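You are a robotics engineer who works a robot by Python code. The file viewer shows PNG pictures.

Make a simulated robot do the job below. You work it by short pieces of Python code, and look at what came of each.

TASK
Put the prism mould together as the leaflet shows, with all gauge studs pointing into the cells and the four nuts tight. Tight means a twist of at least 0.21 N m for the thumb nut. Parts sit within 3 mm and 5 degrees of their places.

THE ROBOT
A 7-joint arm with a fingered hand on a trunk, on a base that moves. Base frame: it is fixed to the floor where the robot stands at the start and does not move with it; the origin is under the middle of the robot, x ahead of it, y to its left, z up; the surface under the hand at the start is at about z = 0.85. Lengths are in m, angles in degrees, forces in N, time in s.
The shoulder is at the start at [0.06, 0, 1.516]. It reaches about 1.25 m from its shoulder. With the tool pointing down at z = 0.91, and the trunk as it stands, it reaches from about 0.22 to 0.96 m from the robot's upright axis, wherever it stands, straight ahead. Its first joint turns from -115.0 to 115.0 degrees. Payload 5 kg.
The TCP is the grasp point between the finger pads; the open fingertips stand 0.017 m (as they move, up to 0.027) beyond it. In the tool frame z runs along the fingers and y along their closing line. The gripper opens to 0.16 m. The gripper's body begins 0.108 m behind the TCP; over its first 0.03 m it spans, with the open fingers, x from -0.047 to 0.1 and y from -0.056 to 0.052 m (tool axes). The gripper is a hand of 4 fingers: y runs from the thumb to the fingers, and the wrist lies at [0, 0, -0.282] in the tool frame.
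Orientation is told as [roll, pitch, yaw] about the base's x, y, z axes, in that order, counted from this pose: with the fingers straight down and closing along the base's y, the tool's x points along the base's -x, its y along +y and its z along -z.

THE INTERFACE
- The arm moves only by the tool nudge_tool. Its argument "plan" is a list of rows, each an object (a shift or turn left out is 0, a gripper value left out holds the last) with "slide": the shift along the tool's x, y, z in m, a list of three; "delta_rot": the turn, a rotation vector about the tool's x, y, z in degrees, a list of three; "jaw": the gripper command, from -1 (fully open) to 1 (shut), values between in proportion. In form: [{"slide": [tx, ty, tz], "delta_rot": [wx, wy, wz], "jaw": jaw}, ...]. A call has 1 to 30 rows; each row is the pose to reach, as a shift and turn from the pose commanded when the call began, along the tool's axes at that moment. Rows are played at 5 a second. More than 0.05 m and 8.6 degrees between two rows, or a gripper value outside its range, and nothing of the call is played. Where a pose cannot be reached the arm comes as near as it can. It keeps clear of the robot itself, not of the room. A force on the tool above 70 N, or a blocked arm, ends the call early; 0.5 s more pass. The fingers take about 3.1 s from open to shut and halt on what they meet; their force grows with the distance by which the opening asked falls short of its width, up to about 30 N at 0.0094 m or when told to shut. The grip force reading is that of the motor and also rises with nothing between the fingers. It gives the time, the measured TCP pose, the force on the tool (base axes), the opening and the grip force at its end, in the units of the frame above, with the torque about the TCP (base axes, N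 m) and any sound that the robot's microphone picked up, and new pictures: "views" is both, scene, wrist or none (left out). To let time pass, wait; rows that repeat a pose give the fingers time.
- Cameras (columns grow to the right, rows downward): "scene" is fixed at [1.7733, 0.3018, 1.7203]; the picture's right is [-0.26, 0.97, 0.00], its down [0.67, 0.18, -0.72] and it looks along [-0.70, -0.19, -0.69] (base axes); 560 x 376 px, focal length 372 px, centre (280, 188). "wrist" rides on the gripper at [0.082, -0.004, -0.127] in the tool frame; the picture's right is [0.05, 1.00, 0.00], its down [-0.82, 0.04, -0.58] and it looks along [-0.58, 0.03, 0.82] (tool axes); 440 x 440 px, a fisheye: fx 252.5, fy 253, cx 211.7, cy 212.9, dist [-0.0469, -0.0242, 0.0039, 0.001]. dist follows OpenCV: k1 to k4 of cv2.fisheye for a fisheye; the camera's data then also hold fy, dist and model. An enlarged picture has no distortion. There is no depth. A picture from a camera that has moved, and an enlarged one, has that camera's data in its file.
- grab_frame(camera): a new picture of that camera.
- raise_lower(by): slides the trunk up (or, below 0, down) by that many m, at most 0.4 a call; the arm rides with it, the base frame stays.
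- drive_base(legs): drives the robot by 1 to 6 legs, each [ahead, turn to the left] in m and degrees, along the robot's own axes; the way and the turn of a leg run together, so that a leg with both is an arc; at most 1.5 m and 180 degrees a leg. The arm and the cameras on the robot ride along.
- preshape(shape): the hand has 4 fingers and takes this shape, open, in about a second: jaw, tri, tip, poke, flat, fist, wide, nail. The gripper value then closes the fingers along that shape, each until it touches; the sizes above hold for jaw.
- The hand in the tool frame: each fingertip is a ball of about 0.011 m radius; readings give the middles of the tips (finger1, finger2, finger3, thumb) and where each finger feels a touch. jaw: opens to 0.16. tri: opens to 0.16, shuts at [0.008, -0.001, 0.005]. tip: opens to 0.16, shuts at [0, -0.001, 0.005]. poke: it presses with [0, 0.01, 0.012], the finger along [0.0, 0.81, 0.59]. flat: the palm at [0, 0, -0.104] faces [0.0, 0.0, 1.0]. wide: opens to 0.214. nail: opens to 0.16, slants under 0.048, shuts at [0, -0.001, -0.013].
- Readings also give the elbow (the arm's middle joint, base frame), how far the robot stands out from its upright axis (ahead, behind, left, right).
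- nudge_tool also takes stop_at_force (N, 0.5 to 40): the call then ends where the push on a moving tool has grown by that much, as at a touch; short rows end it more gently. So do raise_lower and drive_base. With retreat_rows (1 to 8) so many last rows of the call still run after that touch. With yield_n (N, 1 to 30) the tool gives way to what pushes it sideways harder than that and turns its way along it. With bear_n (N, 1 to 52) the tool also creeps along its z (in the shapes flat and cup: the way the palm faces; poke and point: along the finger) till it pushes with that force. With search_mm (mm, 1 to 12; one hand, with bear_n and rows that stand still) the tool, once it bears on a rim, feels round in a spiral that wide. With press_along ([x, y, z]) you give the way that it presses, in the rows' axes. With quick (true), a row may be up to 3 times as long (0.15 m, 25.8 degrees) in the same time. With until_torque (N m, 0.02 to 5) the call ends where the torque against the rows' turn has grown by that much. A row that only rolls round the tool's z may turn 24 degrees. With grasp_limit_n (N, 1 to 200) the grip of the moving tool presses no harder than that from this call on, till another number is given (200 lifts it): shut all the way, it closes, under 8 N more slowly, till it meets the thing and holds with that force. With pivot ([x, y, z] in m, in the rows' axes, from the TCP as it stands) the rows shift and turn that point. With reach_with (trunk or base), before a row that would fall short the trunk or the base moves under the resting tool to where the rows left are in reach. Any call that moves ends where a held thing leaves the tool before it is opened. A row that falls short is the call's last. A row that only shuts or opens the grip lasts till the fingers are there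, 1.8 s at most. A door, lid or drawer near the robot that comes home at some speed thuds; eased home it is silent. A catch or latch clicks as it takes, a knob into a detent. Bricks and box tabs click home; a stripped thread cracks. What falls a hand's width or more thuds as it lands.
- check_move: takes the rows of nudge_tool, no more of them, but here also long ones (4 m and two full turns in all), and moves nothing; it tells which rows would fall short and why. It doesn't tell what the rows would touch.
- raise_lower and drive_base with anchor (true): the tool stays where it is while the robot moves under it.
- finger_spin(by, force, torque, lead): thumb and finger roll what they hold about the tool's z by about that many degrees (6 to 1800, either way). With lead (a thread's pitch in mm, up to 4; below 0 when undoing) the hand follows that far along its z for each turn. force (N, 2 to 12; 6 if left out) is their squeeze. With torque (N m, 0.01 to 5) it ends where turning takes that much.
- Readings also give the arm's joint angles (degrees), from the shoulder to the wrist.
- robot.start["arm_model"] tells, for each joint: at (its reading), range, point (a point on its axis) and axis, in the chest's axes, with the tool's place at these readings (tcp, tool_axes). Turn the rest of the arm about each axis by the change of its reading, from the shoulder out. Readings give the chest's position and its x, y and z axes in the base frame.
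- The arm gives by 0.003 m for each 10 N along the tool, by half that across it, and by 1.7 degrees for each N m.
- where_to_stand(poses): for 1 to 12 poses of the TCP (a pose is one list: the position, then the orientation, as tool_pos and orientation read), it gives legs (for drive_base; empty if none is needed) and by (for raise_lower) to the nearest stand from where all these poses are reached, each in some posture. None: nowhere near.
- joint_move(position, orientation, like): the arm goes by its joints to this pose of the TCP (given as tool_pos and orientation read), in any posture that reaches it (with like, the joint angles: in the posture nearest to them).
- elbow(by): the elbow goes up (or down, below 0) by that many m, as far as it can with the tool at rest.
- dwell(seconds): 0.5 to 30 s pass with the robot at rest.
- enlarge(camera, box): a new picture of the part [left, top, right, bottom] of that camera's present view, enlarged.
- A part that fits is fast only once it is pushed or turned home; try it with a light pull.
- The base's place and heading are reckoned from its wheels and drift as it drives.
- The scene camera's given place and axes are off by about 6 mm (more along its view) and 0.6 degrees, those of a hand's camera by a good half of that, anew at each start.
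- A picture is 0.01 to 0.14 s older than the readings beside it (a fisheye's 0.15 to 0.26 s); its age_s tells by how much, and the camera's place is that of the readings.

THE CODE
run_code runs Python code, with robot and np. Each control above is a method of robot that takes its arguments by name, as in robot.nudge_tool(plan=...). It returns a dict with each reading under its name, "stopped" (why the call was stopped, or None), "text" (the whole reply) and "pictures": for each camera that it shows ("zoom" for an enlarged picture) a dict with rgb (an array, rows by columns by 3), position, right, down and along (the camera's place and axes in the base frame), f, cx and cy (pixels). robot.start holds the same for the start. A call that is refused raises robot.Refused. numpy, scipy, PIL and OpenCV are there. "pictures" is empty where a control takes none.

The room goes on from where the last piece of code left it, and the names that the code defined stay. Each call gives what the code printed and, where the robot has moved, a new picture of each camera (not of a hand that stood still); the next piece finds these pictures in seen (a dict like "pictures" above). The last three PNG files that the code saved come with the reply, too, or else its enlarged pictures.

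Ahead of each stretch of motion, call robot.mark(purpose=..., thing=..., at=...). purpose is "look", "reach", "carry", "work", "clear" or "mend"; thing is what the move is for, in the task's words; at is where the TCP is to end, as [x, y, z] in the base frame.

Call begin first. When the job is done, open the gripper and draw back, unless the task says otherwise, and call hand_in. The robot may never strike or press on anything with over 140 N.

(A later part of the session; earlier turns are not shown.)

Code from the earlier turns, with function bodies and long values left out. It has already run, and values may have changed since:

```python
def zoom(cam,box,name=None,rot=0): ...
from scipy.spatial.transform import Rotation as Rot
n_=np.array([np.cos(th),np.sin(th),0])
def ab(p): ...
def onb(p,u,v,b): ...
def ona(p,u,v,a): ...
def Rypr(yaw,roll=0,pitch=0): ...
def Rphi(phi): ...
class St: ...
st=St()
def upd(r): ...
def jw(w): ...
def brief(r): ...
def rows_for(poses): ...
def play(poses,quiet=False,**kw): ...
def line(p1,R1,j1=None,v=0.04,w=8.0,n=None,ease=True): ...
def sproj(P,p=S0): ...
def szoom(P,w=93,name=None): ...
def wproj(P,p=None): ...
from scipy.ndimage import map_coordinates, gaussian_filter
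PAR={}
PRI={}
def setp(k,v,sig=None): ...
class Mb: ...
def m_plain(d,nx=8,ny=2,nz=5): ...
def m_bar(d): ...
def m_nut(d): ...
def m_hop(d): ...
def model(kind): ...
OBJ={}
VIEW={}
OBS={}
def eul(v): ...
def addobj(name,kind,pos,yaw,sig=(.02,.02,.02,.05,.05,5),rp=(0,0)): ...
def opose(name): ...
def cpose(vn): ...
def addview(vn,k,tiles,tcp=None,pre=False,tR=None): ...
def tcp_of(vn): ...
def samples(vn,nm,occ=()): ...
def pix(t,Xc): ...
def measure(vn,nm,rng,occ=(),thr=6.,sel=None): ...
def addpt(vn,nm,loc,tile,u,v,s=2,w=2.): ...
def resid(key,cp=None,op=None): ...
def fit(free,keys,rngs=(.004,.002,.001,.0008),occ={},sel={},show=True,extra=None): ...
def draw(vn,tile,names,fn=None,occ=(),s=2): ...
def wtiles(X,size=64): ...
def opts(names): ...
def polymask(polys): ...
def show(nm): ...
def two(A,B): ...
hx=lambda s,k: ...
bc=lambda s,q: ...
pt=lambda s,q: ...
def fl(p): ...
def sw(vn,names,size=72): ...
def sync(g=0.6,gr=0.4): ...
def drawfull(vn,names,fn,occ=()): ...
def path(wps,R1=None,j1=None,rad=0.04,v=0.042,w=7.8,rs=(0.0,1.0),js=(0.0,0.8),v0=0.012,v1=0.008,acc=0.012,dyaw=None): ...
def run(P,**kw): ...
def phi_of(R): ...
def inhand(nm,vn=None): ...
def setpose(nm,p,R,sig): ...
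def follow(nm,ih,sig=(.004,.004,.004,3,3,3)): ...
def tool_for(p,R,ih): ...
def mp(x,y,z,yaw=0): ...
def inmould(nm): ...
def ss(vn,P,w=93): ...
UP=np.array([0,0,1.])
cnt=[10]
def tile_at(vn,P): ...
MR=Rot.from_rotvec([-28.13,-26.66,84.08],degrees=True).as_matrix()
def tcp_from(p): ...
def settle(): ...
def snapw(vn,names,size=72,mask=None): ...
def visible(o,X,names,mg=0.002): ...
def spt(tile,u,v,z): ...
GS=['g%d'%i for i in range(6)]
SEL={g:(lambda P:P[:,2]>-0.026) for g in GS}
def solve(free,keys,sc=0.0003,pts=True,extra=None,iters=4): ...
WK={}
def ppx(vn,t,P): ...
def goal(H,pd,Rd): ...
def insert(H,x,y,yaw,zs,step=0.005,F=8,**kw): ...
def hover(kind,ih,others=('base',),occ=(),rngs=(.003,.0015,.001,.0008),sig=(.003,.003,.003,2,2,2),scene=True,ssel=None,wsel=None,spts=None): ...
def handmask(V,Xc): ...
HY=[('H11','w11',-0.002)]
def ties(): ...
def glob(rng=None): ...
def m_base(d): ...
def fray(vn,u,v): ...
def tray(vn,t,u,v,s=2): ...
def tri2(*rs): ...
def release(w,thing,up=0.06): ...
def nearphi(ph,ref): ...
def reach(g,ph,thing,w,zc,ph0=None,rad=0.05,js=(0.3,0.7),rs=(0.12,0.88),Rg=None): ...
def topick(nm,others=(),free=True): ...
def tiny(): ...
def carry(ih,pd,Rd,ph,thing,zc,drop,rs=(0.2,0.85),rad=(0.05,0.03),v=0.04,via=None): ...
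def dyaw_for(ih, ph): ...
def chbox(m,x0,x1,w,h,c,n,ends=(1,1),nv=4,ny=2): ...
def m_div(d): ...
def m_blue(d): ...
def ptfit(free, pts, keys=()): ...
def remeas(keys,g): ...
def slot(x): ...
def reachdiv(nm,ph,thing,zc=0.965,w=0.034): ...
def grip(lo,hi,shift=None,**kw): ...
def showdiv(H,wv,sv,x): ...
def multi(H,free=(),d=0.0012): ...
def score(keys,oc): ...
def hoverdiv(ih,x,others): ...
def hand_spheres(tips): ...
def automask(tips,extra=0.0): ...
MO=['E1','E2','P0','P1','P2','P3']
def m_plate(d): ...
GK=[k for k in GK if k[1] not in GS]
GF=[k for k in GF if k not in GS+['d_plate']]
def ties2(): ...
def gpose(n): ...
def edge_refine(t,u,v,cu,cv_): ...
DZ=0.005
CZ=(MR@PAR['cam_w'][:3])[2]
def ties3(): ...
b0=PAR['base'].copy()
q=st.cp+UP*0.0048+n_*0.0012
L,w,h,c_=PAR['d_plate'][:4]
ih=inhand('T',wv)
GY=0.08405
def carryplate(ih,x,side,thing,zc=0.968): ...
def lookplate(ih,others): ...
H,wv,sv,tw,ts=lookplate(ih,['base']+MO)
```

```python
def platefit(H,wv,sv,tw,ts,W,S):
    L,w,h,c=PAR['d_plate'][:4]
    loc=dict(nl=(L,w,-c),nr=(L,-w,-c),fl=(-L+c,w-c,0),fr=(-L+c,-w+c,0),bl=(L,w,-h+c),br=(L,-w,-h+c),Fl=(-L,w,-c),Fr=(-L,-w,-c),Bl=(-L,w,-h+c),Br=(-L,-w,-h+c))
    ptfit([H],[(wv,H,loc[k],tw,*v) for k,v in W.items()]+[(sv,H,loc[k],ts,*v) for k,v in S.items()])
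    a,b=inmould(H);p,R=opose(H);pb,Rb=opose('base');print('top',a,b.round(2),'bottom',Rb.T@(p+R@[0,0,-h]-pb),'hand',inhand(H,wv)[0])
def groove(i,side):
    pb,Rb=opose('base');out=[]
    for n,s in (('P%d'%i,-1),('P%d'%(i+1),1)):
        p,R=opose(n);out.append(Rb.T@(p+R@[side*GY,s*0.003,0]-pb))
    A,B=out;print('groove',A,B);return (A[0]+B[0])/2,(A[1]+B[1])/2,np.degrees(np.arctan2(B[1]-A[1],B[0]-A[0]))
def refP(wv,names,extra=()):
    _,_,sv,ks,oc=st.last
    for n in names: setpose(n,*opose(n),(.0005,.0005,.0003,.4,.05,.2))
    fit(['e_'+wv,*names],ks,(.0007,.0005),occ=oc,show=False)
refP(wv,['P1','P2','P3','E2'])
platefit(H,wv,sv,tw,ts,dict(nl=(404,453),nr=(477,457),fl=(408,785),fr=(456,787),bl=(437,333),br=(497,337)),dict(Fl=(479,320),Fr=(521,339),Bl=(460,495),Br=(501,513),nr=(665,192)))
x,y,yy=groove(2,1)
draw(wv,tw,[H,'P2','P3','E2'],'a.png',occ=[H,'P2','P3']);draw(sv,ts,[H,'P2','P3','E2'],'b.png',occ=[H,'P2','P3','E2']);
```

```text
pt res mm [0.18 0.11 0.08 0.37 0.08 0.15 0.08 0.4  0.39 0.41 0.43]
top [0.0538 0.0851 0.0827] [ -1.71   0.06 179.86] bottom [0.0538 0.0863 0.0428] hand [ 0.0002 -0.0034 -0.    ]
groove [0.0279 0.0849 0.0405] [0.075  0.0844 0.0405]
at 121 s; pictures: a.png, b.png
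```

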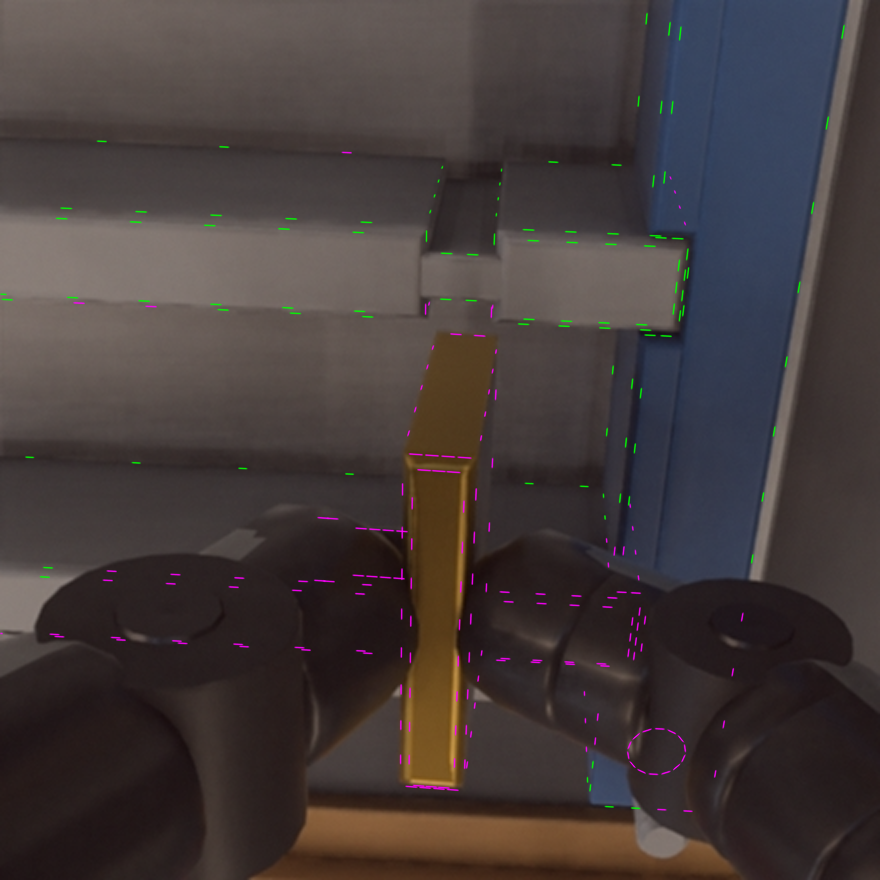

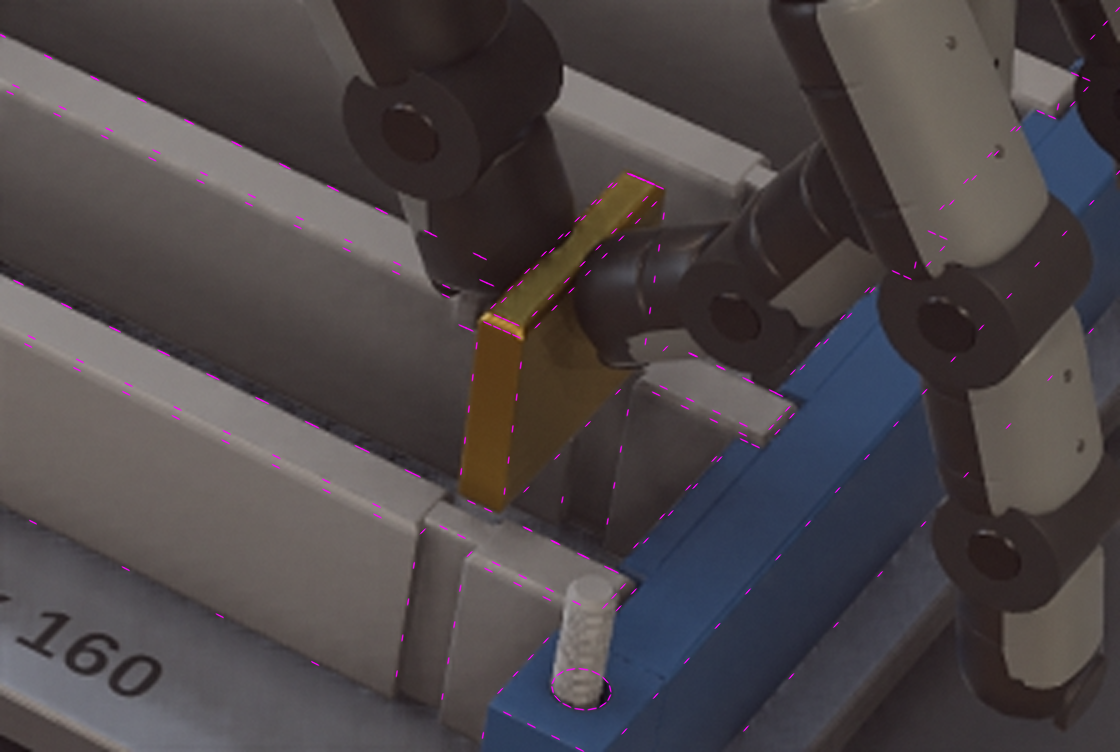

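```python
r=insert(H,x,y,180+yy,[0.083,0.0825,0.081,0.0535],step=0.004,F=4);print(r['fingertips'])
tw=zoom('wrist',[150,95,260,245],'a.png');ts=szoom(st.p-UP*0.01,56,'b.png')
```

```text
t=123.5 ab [0.6847 0.5986 0.9167] rp [-3.7, 0.2] phi -1.2 F [-0.2, 0.8, -0.8] M [-0.02, -0.01, 0.01] open 0.0084 gf 11.8 q [24.2, 80.0, 30.9, 109.0, 82.0, -34.1, -147.2]  
    touch: [-, [0.0001, -0.0001, 0.0049], -, [0.0004, -0.0107, 0.0046]]
    joints allow a turn about the tool's z of: [290.0, -20.0]
part top now at 0.054833425825703164
[[0.03, 0.0931, 0.0048], [0.0, 0.0083, 0.0043], [-0.0299, 0.094, 0.0052], [-0.0003, -0.0179, 0.003]]
at 123 s; pictures: scene, wrist, a.png, b.png
```

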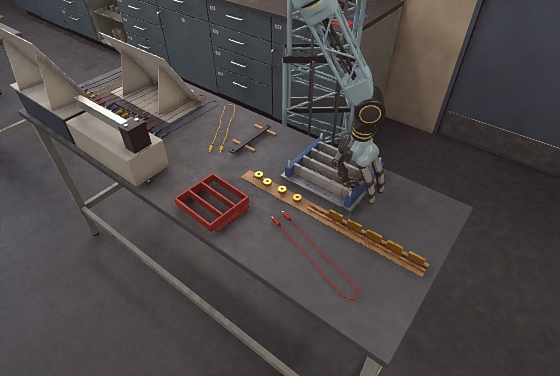

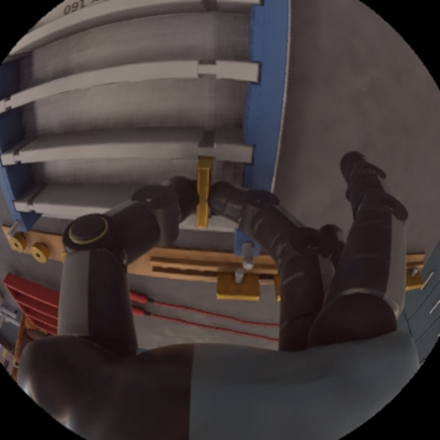

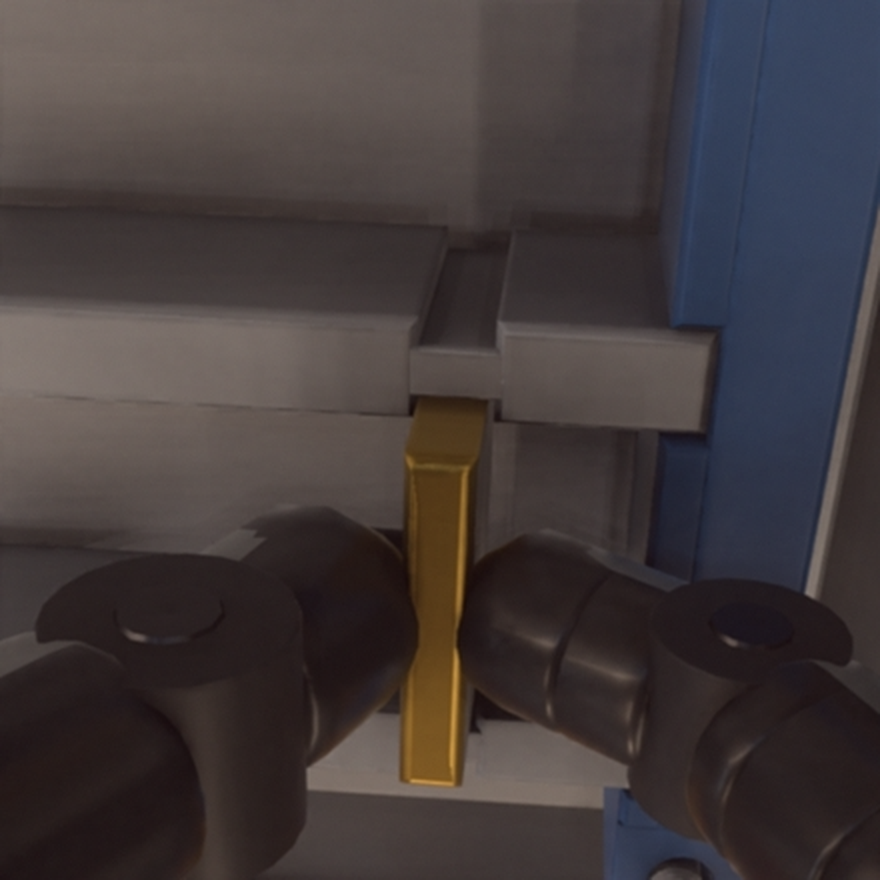

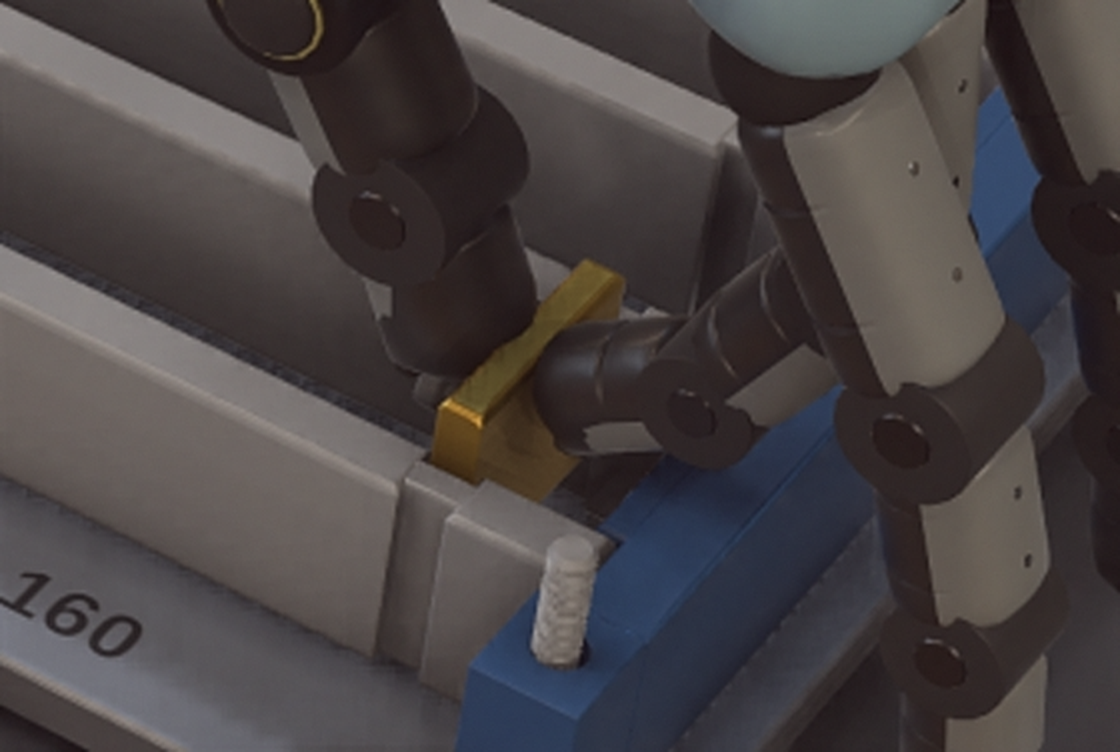

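```python
r=release(0.018,'first stud plate');brief(r);print(r['fingertips'])
tw=zoom('wrist',[150,95,260,245],'a.png')
```

```text
t=125.0 ab [0.6845 0.5986 0.9183] rp [-3.7, 0.2] phi -1.2 F [-1.3, -2.4, 2.6] M [0.0, -0.04, 0.03] open 0.0191 gf 0.0 q [24.2, 80.0, 30.9, 109.1, 81.9, -34.1, -147.1]  
    mean force: [-0.18, -0.41, 0.52]
    touch: [-, [-0.0004, 0.0238, 0.0128], -, -]
    joints allow a turn about the tool's z of: [290.0, -20.0]
[[0.0303, 0.1213, -0.0124], [-0.0006, 0.0164, 0.0048], [-0.0301, 0.1212, -0.0124], [0.0003, -0.0222, 0.0039]]
at 125 s; pictures: scene, wrist, a.png
```

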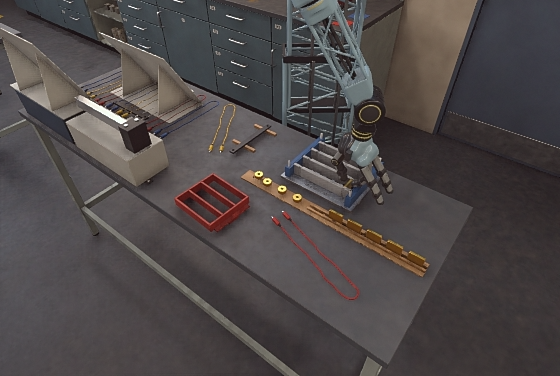

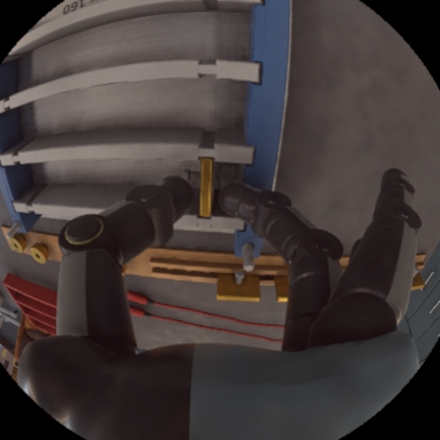

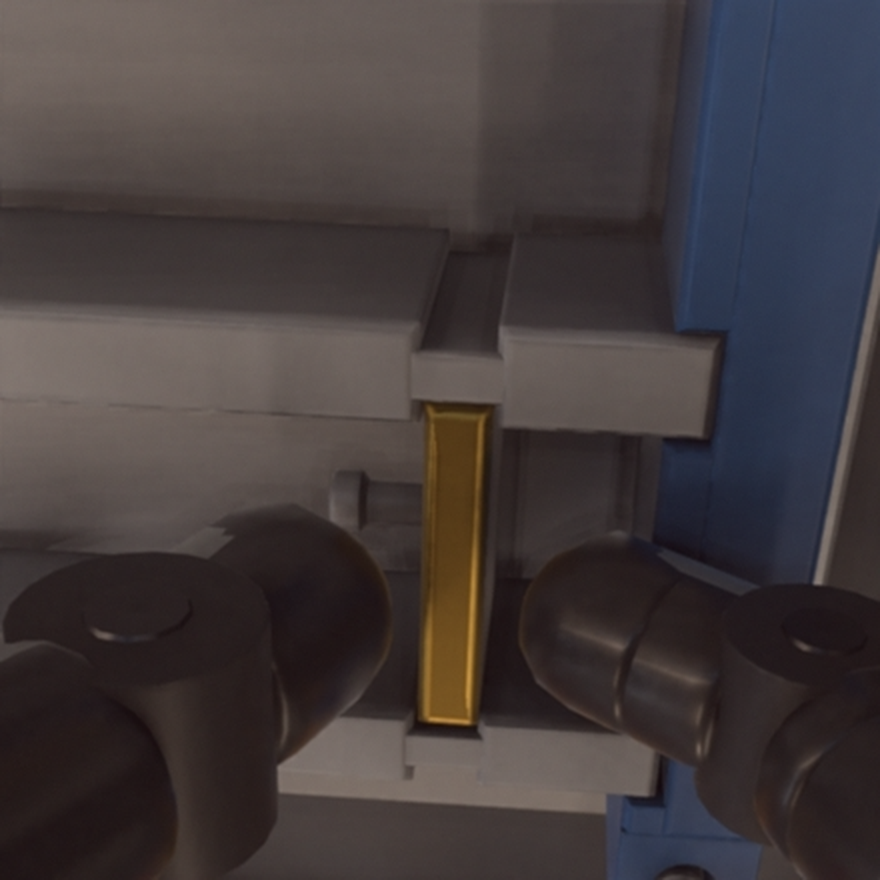

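```python
src7=r'''
def hits(o,X,nm):
    p,R=opose(nm);ol=R.T@(o-p);D=(X-p)@R-ol;D[np.abs(D)<1e-9]=1e-9;h=np.zeros(len(X),bool)
    for lo,hi in model(OBJ[nm]).B:
        t0=(lo-ol)/D;t1=(hi-ol)/D;h|=np.minimum(t0,t1).max(1)<np.maximum(t0,t1).min(1)
    return h
def goldview(vn,tiles):
    V=dict(VIEW[vn]);V['tiles']=[]
    for t in tiles:
        t=dict(t);a=gaussian_filter(t['rgb'].astype('f4'),(0.6,0.6,0));g=np.clip((a[...,0]-a[...,2])/(a.sum(2)+30),0.06,0.26)*600
        t['g']=np.stack([g,0*g,0*g],-1);V['tiles'].append(t)
    VIEW[vn+'g']=V
    if V['k']=='w': PAR['e_'+vn+'g']=PAR['e_'+vn].copy();PRI['e_'+vn+'g']=PRI['e_'+vn]
    return vn+'g'
def silsel(vn,nm):
    def f(P):
        o,C=cpose(vn);p,R=opose(nm);m=model(OBJ[nm]);X=m.P@R.T+p;N=np.cross(X-o,m.T@R.T);N/=np.linalg.norm(N,axis=1)[:,None]
        return (hits(o,X+N*.00015,nm)!=hits(o,X-N*.00015,nm))&(m.r==0)
    return f
def goldfit(H,wv,sv,tw,ts,rngs=(.004,.002,.0012,.0008,.0006)):
    a=goldview(wv,[tw]);ks=[(a,H)];sel={(a,H):silsel(a,H)}
    if ts is not None:
        b=goldview(sv,[ts]);VIEW[b]['hand']=(st.p.copy(),st.R.copy(),st.r['fingertips']);ks.append((b,H));sel[(b,H)]=silsel(b,H);WK[(b,H)]=0.25
    fit([H],ks,rngs,sel=sel)
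    aa,bb=inmould(H);p,R=opose(H);pb,Rb=opose('base');print('top',aa,bb.round(2),'bottom',Rb.T@(p+R@[0,0,-.04]-pb),'hand',inhand(H,wv)[0])
    for k in ks: OBS[(k[0][:-1],H)]=OBS[k]
'''
exec(src7)
def gpose(n):
    p,R=opose(n);return p+UP*0.0004+n_*0.0028,Rphi(-89.9)
def toplate(n,thing):
    g,Rg=gpose(n);robot.mark(purpose='reach',thing=thing,at=fl(g));ph=-89.9;far=np.linalg.norm((g-st.cp)[:2])
    P=path([np.r_[st.cp[:2],0.962],np.r_[g[:2],0.95],g],Rg,jw(0.026),rad=[0.025,0.035],dyaw=ph-st.phi,js=(0.2,0.6),rs=(0.08,0.85),v0=0.008,v1=0.005)
    r=run(P);st.phi=ph;settle();sync(0.5,0.3)
    cnt[0]+=1;wv='w%d'%cnt[0];sw(wv,[n]);tw=zoom('wrist',[160,135,270,255]);VIEW[wv]['tiles'].append(tw)
    draw(wv,tw,[n],'a.png');print(inhand(n,wv)[0],r['fingertips']);return wv,tw
wv,tw=toplate('g1','second stud plate')
```

```text
t=128.7 ab [0.8169 0.631  0.8964] rp [-0.2, 0.0] phi -89.9 F [1.1, 0.2, 0.3] M [0.02, 0.0, -0.02] open 0.0243 gf 0.0 q [28.6, 84.8, 33.3, 91.3, 97.8, -33.4, -85.4]  
    joints allow a turn about the tool's z of: [300.0, -80.0]
[-0.0003 -0.0039  0.0003] [[0.0299, 0.1254, -0.0151], [-0.0003, 0.0232, 0.0071], [-0.0301, 0.1246, -0.014], [-0.0006, -0.0254, 0.0031]]
at 129 s; pictures: scene, wrist, a.png
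```

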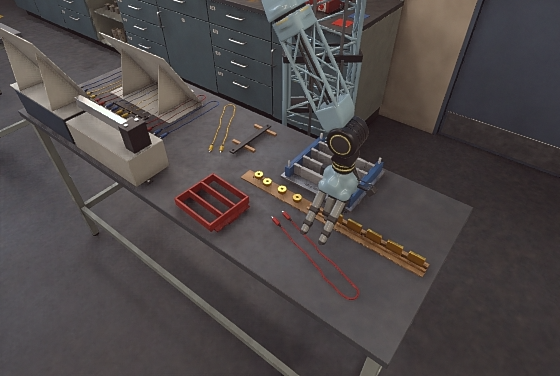

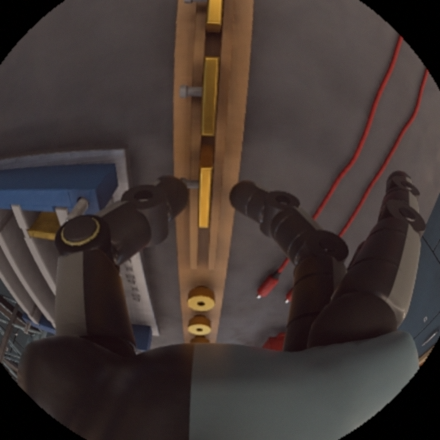

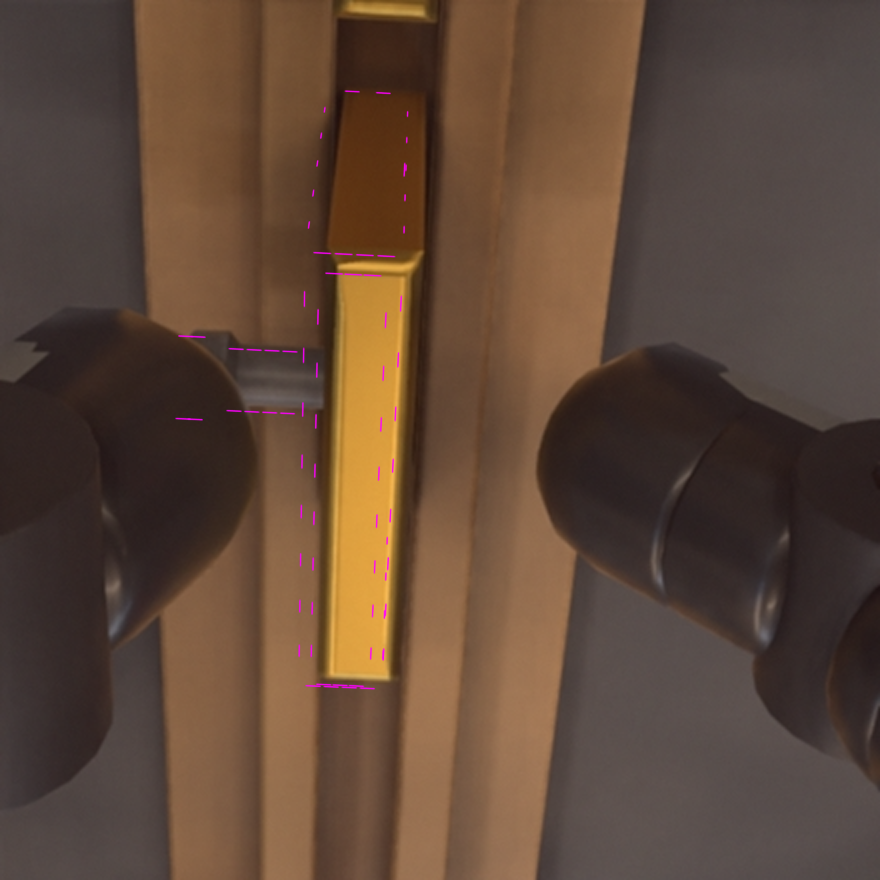

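```python
IH0=(np.array([0.0002,-0.0034,0.0003]),inhand(H,'w33')[1])
def lookplate(ih,others,i,side):
    settle();cnt[0]+=1;k=cnt[0];H='H%d'%k;OBJ[H]='plate';follow(H,ih,(.003,.003,.003,3,3,3));wv,sv='w%d'%k,'s%d'%k
    sw(wv,[H,*others]);tw=zoom('wrist',[150,95,260,245]);VIEW[wv]['tiles'].append(tw)
    ts=szoom(opose(H)[0]-UP*0.03,56);addview(sv,'s',[ts])
    oc={o:[x for x in (H,*others) if x!=o] for o in others};ks=[(wv,o) for o in others]
    fit(['e_'+wv],ks,(.003,.0015,.001,.0006),occ=oc,show=False);st.last=(H,wv,sv,ks,oc)
    nm=['P%d'%i,'P%d'%(i+1)];refP(wv,nm);print(PAR['e_'+wv])
    follow(H,ih,(.003,.003,.003,3,3,3));PAR[H][:3]+=PAR['e_'+wv][:3]
    goldfit(H,wv,sv,tw,ts)
    draw(wv,tw,[H]+nm,'a.png',occ=[H]+nm);draw(sv,ts,[H]+nm,'b.png',occ=[H]+nm)
    return H,wv,sv,tw,ts
grip(0.002,0.013,[0,0.0005,0.0005]);print([l for l in st.r['text'].split('\n') if l.startswith('touch')])
r=carryplate(IH0,0.0,1,'second stud plate')
H,wv,sv,tw,ts=lookplate(IH0,['base']+MO,1,1);x,y,yy=groove(1,1)
```

```text
grip 0.0036 12.1 [[0.0305, 0.1056, -0.0018], [0.0, 0.0088, 0.0055], [-0.0302, 0.1069, -0.0019], [0.0, -0.018, 0.0049]] [-3.2, 1.3, -0.8]
['touch: [-, [-0.0008, 0.0004, 0.0065], -, [-0.0008, -0.0183, 0.0157]]']
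t=134.5 ab [0.6329 0.5978 0.9492] rp [-3.7, 0.0] phi -0.6 F [0.9, -0.8, -0.7] M [0.01, -0.01, 0.01] open 0.0038 gf 11.6 q [22.0, 77.3, 31.9, 116.1, 76.9, -35.4, -137.4]  
    touch: [-, [0.0005, 0.0009, 0.0061], -, [-0.0011, -0.0099, 0.0066]]
    joints allow a turn about the tool's z of: [250.0, -240.0]
[[0.0295, 0.0947, 0.0044], [0.0, 0.0088, 0.0055], [-0.0302, 0.1029, 0.0001], [0.0004, -0.0165, 0.0036]]
[-0.0004 -0.0003  0.0006 -0.0197  0.0471  0.0031]
w35g/H35:17,0.12 s35g/H35:21,0.11
top [0.0011 0.0848 0.0854] [  0.16   0.08 179.86] bottom [0.0011 0.0847 0.0454] hand [-0.001  -0.0021  0.0002]
groove [-0.024   0.0842  0.0405] [0.0218 0.0849 0.0405]
at 134 s; pictures: scene, wrist, a.png, b.png
```

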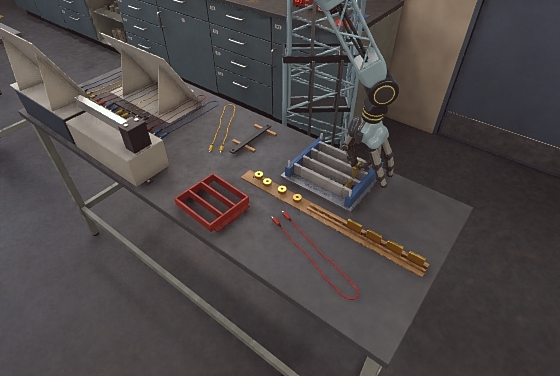

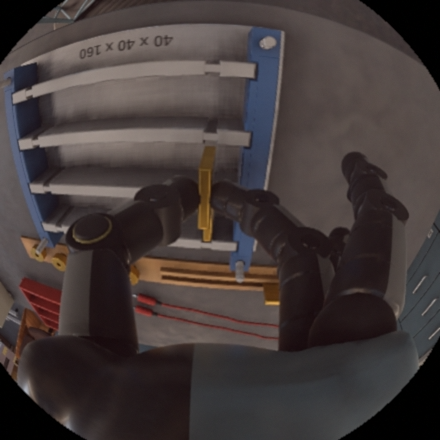

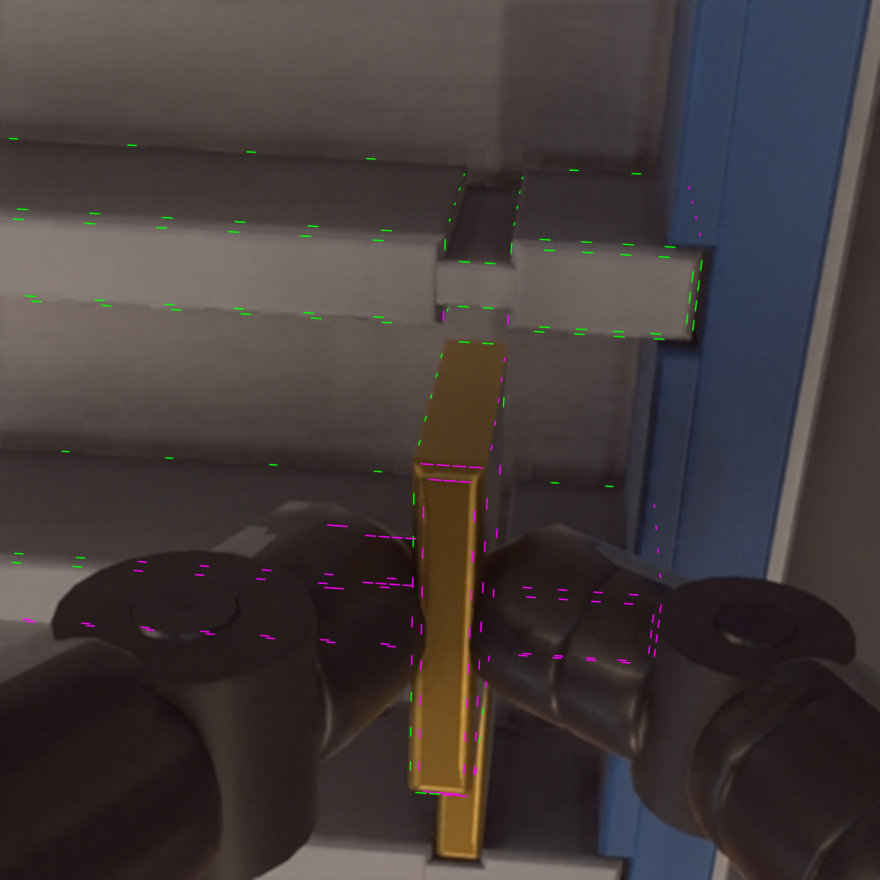

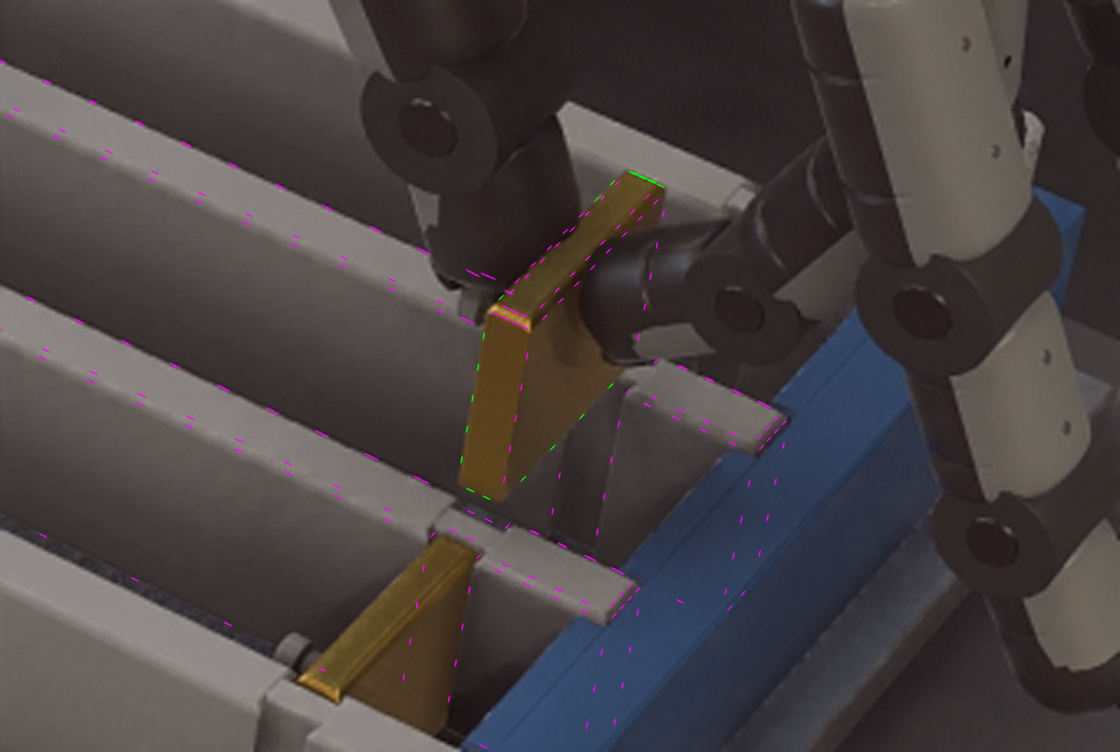

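```python
def seat(H,x,y,yy,side,thing):
    z0=inmould(H)[0][2]
    r=insert(H,x,y,(180 if side>0 else 0)+yy,[max(z0-0.0015,0.083),0.0825,0.081,0.0555],step=0.004,F=4)
    tw=zoom('wrist',[150,95,260,245],'b.png')
    if r['stopped']: return False
    r=release(0.017,thing);brief(r)
    tw=zoom('wrist',[150,95,260,245],'b.png');return True
ok=seat(H,x,y,yy,1,'second stud plate')
```

```text
t=137.0 ab [0.6311 0.5979 0.9175] rp [-3.9, 0.2] phi 0.3 F [0.7, -0.3, -1.7] M [-0.03, 0.0, 0.03] open 0.0038 gf 11.9 q [21.2, 80.7, 30.7, 113.5, 74.5, -35.3, -137.2]  
    touch: [-, [-0.0003, 0.001, 0.0059], -, [-0.0003, -0.0109, 0.0091]]
    joints allow a turn about the tool's z of: [200.0, -230.0]
part top now at 0.05498047804433037
t=138.5 ab [0.631  0.5984 0.9198] rp [-3.8, 0.1] phi 0.4 F [-0.6, -0.3, 1.2] M [0.0, -0.03, -0.02] open 0.0162 gf 0.1 q [21.3, 80.6, 30.8, 113.6, 74.4, -35.2, -137.1]  
    mean force: [-0.19, -0.34, -0.16]
    touch: [-, [0.0005, 0.0231, 0.0138], -, -]
    joints allow a turn about the tool's z of: [200.0, -230.0]
at 138 s; pictures: scene, wrist, b.png
```

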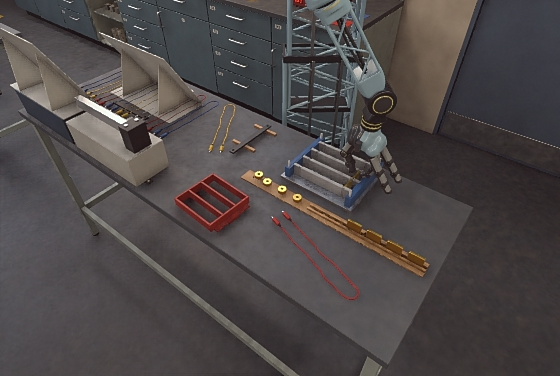

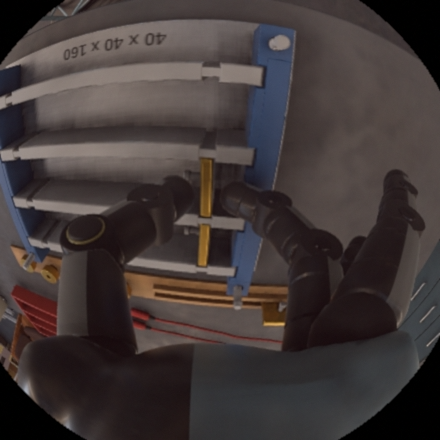

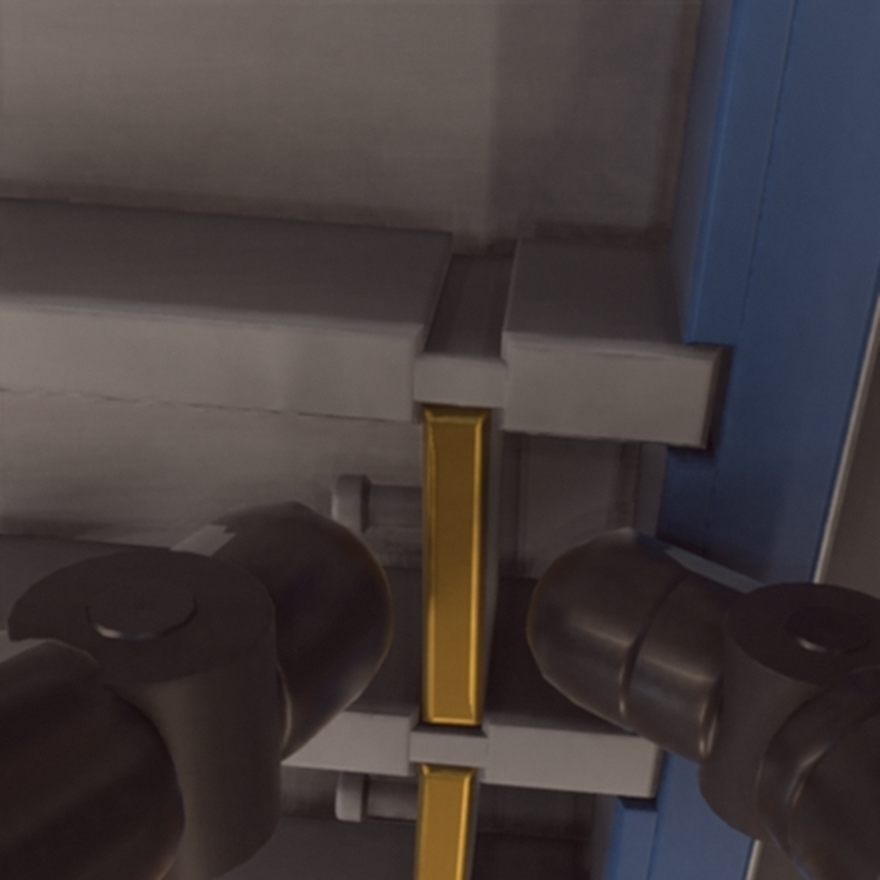

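```python
IH0=(np.array([0.0,-0.0024,0.0003]),inhand(H,wv)[1])
def gpose(n):
    p,R=opose(n);return p+UP*0.0001+n_*0.0026,Rphi(-89.9)
def pickplate(n,thing):
    wv,tw=toplate(n,thing)
    OBJ['T']='plate';setpose('T',*opose(n),(.002,.002,.001,.5,.3,.5))
    fit(['T'],[(wv,'T')],(.002,.0012,.0007),sel={'T':lambda P:P[:,2]>-0.026},show=False)
    e=inhand('T',wv)[0];print('plate in hand',e);im=draw(wv,tw,['T'],'c.png',s=1)
    assert abs(e[0])<0.003 and abs(e[1]+0.002)<0.003 and abs(e[2])<0.002
    grip(0.002,0.013,[0,0,float(np.clip(e[2]-0.0002,-0.001,0.001))]);print([l for l in st.r['text'].split('\n') if l.startswith('touch')])
pickplate('g2','third stud plate')
r=carryplate(IH0,-0.0525,1,'third stud plate')
H,wv,sv,tw,ts=lookplate(IH0,['base']+MO,0,1);x,y,yy=groove(0,1)
```

```text
t=142.2 ab [0.8159 0.694  0.8963] rp [0.2, -0.2] phi -89.6 F [0.3, -0.6, -0.6] M [-0.02, -0.02, 0.01] open 0.0265 gf 0.0 q [24.6, 87.0, 37.0, 85.4, 100.6, -38.0, -86.9]  
    joints allow a turn about the tool's z of: [290.0, -80.0]
[-0.001  -0.0014 -0.0008] [[0.03, 0.1245, -0.0152], [0.0004, 0.0234, 0.0059], [-0.0298, 0.1252, -0.0152], [-0.0001, -0.0261, 0.0042]]
plate in hand [ 0.0002 -0.0022 -0.    ]
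grip 0.0055 12.4 [[0.03, 0.1061, -0.0019], [-0.0006, 0.0113, 0.0052], [-0.0298, 0.105, 0.0003], [0.0002, -0.0154, 0.0042]] [-3.2, 0.3, 0.0]
['touch: [-, [0.0002, 0.0027, 0.0058], -, [-0.0009, -0.0168, 0.0179]]']
t=148.2 ab [0.5813 0.5968 0.9507] rp [-3.6, -0.1] phi -0.3 F [-0.3, 0.6, -1.5] M [-0.02, -0.02, -0.01] open 0.0047 gf 12.4 q [20.1, 78.3, 33.1, 120.5, 70.5, -38.1, -127.7]  
    touch: [-, [-0.0002, 0.0036, 0.0061], -, [-0.0003, -0.0064, 0.0054]]
    joints allow a turn about the tool's z of: [190.0, -240.0]
[[0.0298, 0.0956, 0.0055], [-0.0004, 0.0111, 0.0061], [-0.0305, 0.0986, 0.003], [0.0002, -0.0152, 0.0048]]
[-0.0001  0.0002  0.0016  0.0136 -0.0402  0.0577]
w37g/H37:21,0.15 s37g/H37:12,0.15
top [-0.0504  0.085   0.0866] [ -0.1   -0.28 178.95] bottom [-0.0506  0.0851  0.0466] hand [-0.0004 -0.0005 -0.0002]
groove [-0.0757  0.0836  0.0404] [-0.03    0.0843  0.0404]
at 148 s; pictures: scene, wrist, c.png, a.png, b.png
```

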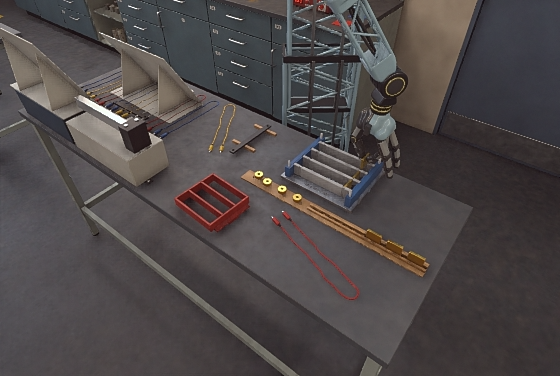

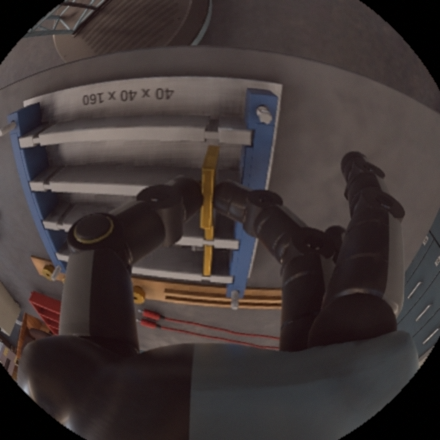

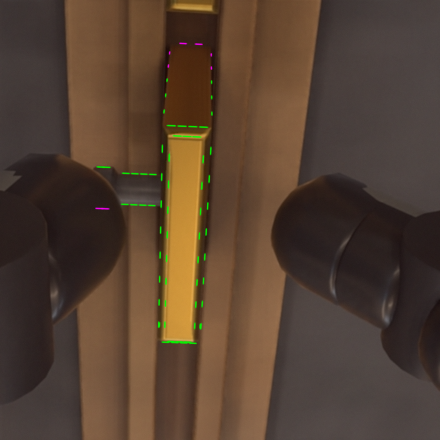

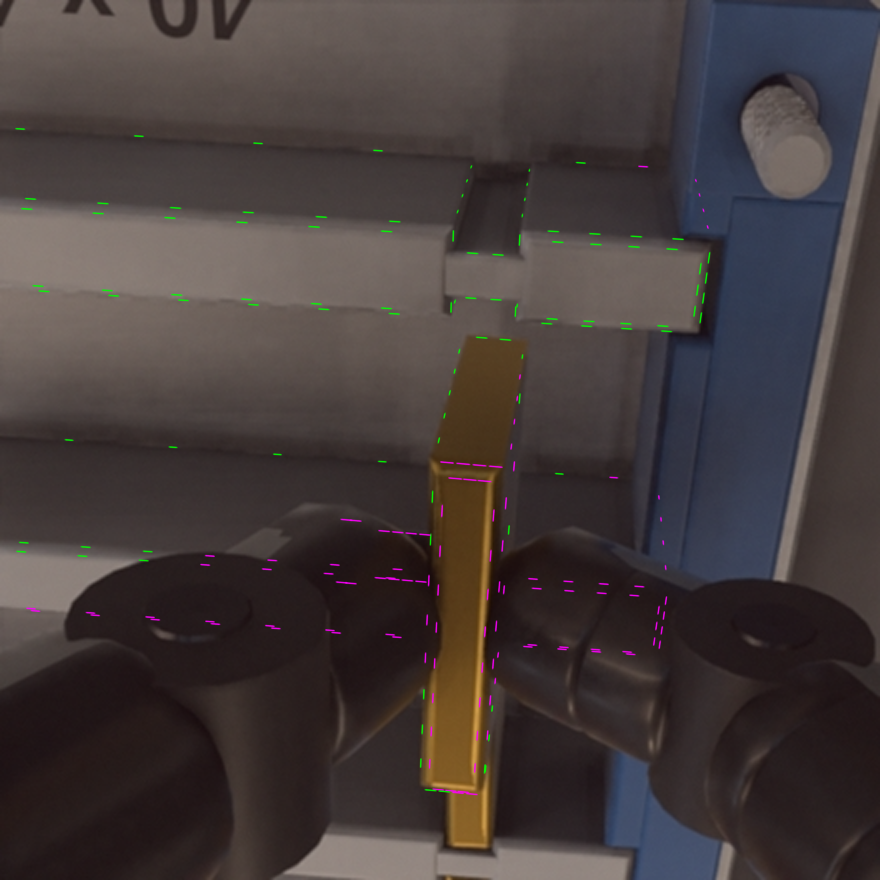

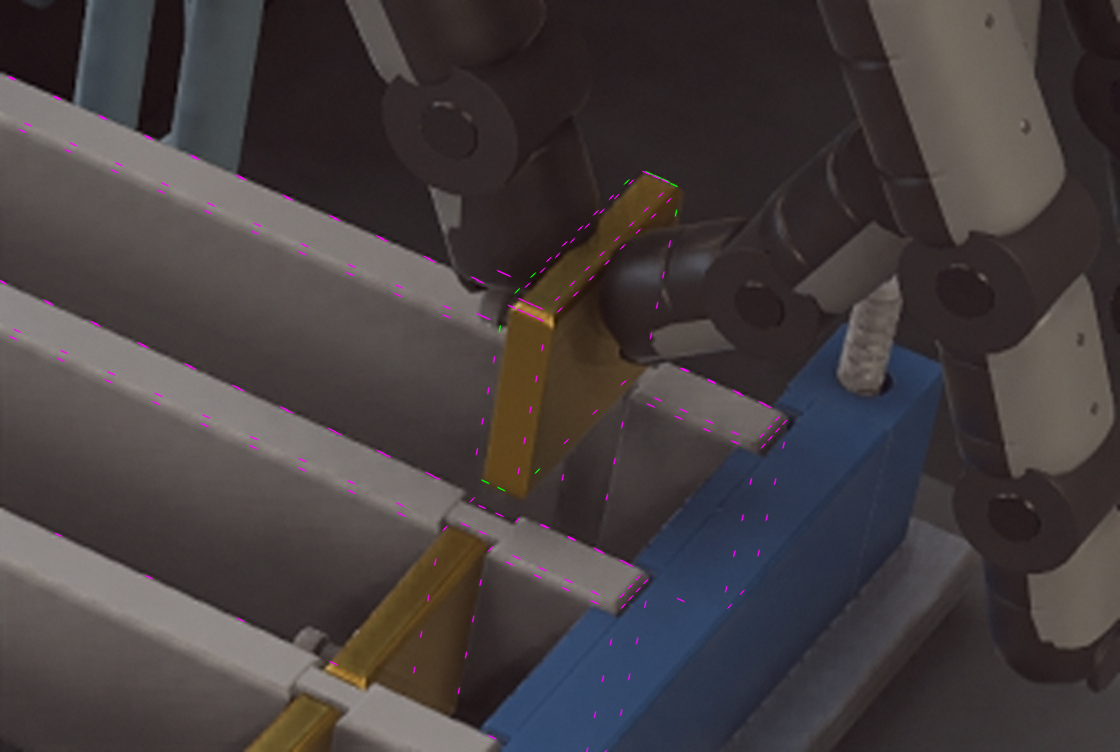

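```python
platefit(H,wv,sv,tw,ts,dict(nl=(430,459),nr=(501,464),fl=(428,788),fr=(476,791),bl=(467,337),br=(527,341)),dict(Fl=(510,307),Fr=(552,326),Bl=(482,480),Br=(523,498),nr=(683,190)))
a,b=inmould(H)
if abs(a[1]-0.0852)<0.001 and abs(a[0]+0.0504)<0.001 and abs(b[0])<2: ok=seat(H,x,y,yy,1,'third stud plate')
```

```text
pt res mm [0.09 0.44 0.69 0.25 0.15 0.23 0.41 0.42 0.36 0.15 0.77]
top [-0.0505  0.0852  0.0863] [  -1.57   -0.   -179.68] bottom [-0.0505  0.0862  0.0463] hand [-0.0003 -0.0003  0.0001]
t=149.8 ab [0.5787 0.5954 0.9437] rp [-5.1, 0.2] phi 0.0 F [0.0, -0.3, -1.4] M [-0.01, 0.01, 0.01] open 0.0041 gf 12.3 q [18.7, 78.7, 32.5, 119.5, 72.8, -38.1, -129.3] STOP stopped in row 5: the force on the tool changed by as much as was asked; the commanded pose now lies on the row's line, as far along as the tool got
    touch: [-, [0.0003, 0.0046, 0.0074], -, [-0.0005, -0.0063, 0.0057]]
    joints allow a turn about the tool's z of: [210.0, -240.0]
    stopped in row 5: the force on the tool changed by as much as was asked; the commanded pose now lies on the row's line, as far along as the tool got
part top now at 0.08045085830488086
at 150 s; pictures: scene, wrist, b.png
```

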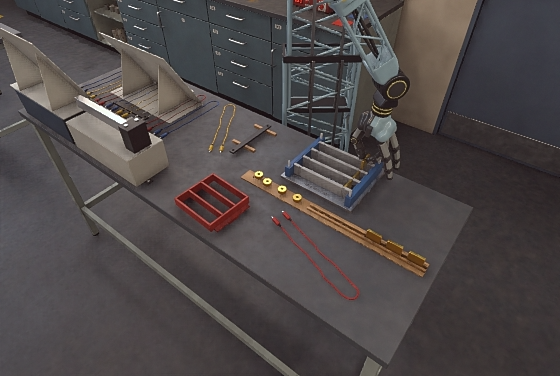

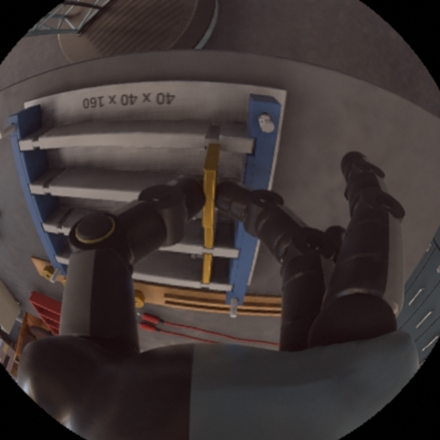

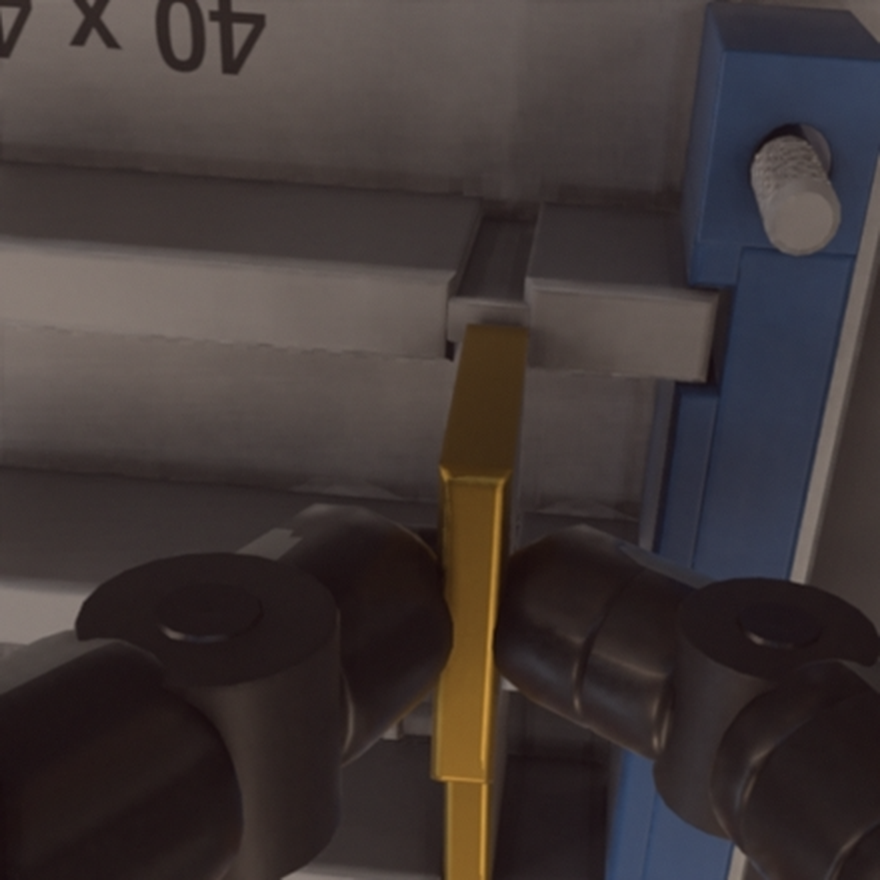

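```python
ih=inhand(H,wv)
H,wv,sv,tw,ts=lookplate(ih,['base']+MO,0,1);x,y,yy=groove(0,1)
```

```text
[-0.0003 -0.0001  0.0006  0.0028  0.041  -0.0854]
w38g/H38:31,0.11 s38g/H38:20,0.09
top [-0.0542  0.086   0.0793] [  1.96  -2.86 179.7 ] bottom [-0.0562  0.0847  0.0394] hand [-0.0003  0.0005  0.0002]
groove [-0.0757  0.0836  0.0404] [-0.03    0.0844  0.0404]
at 150 s; pictures: a.png, b.png
```

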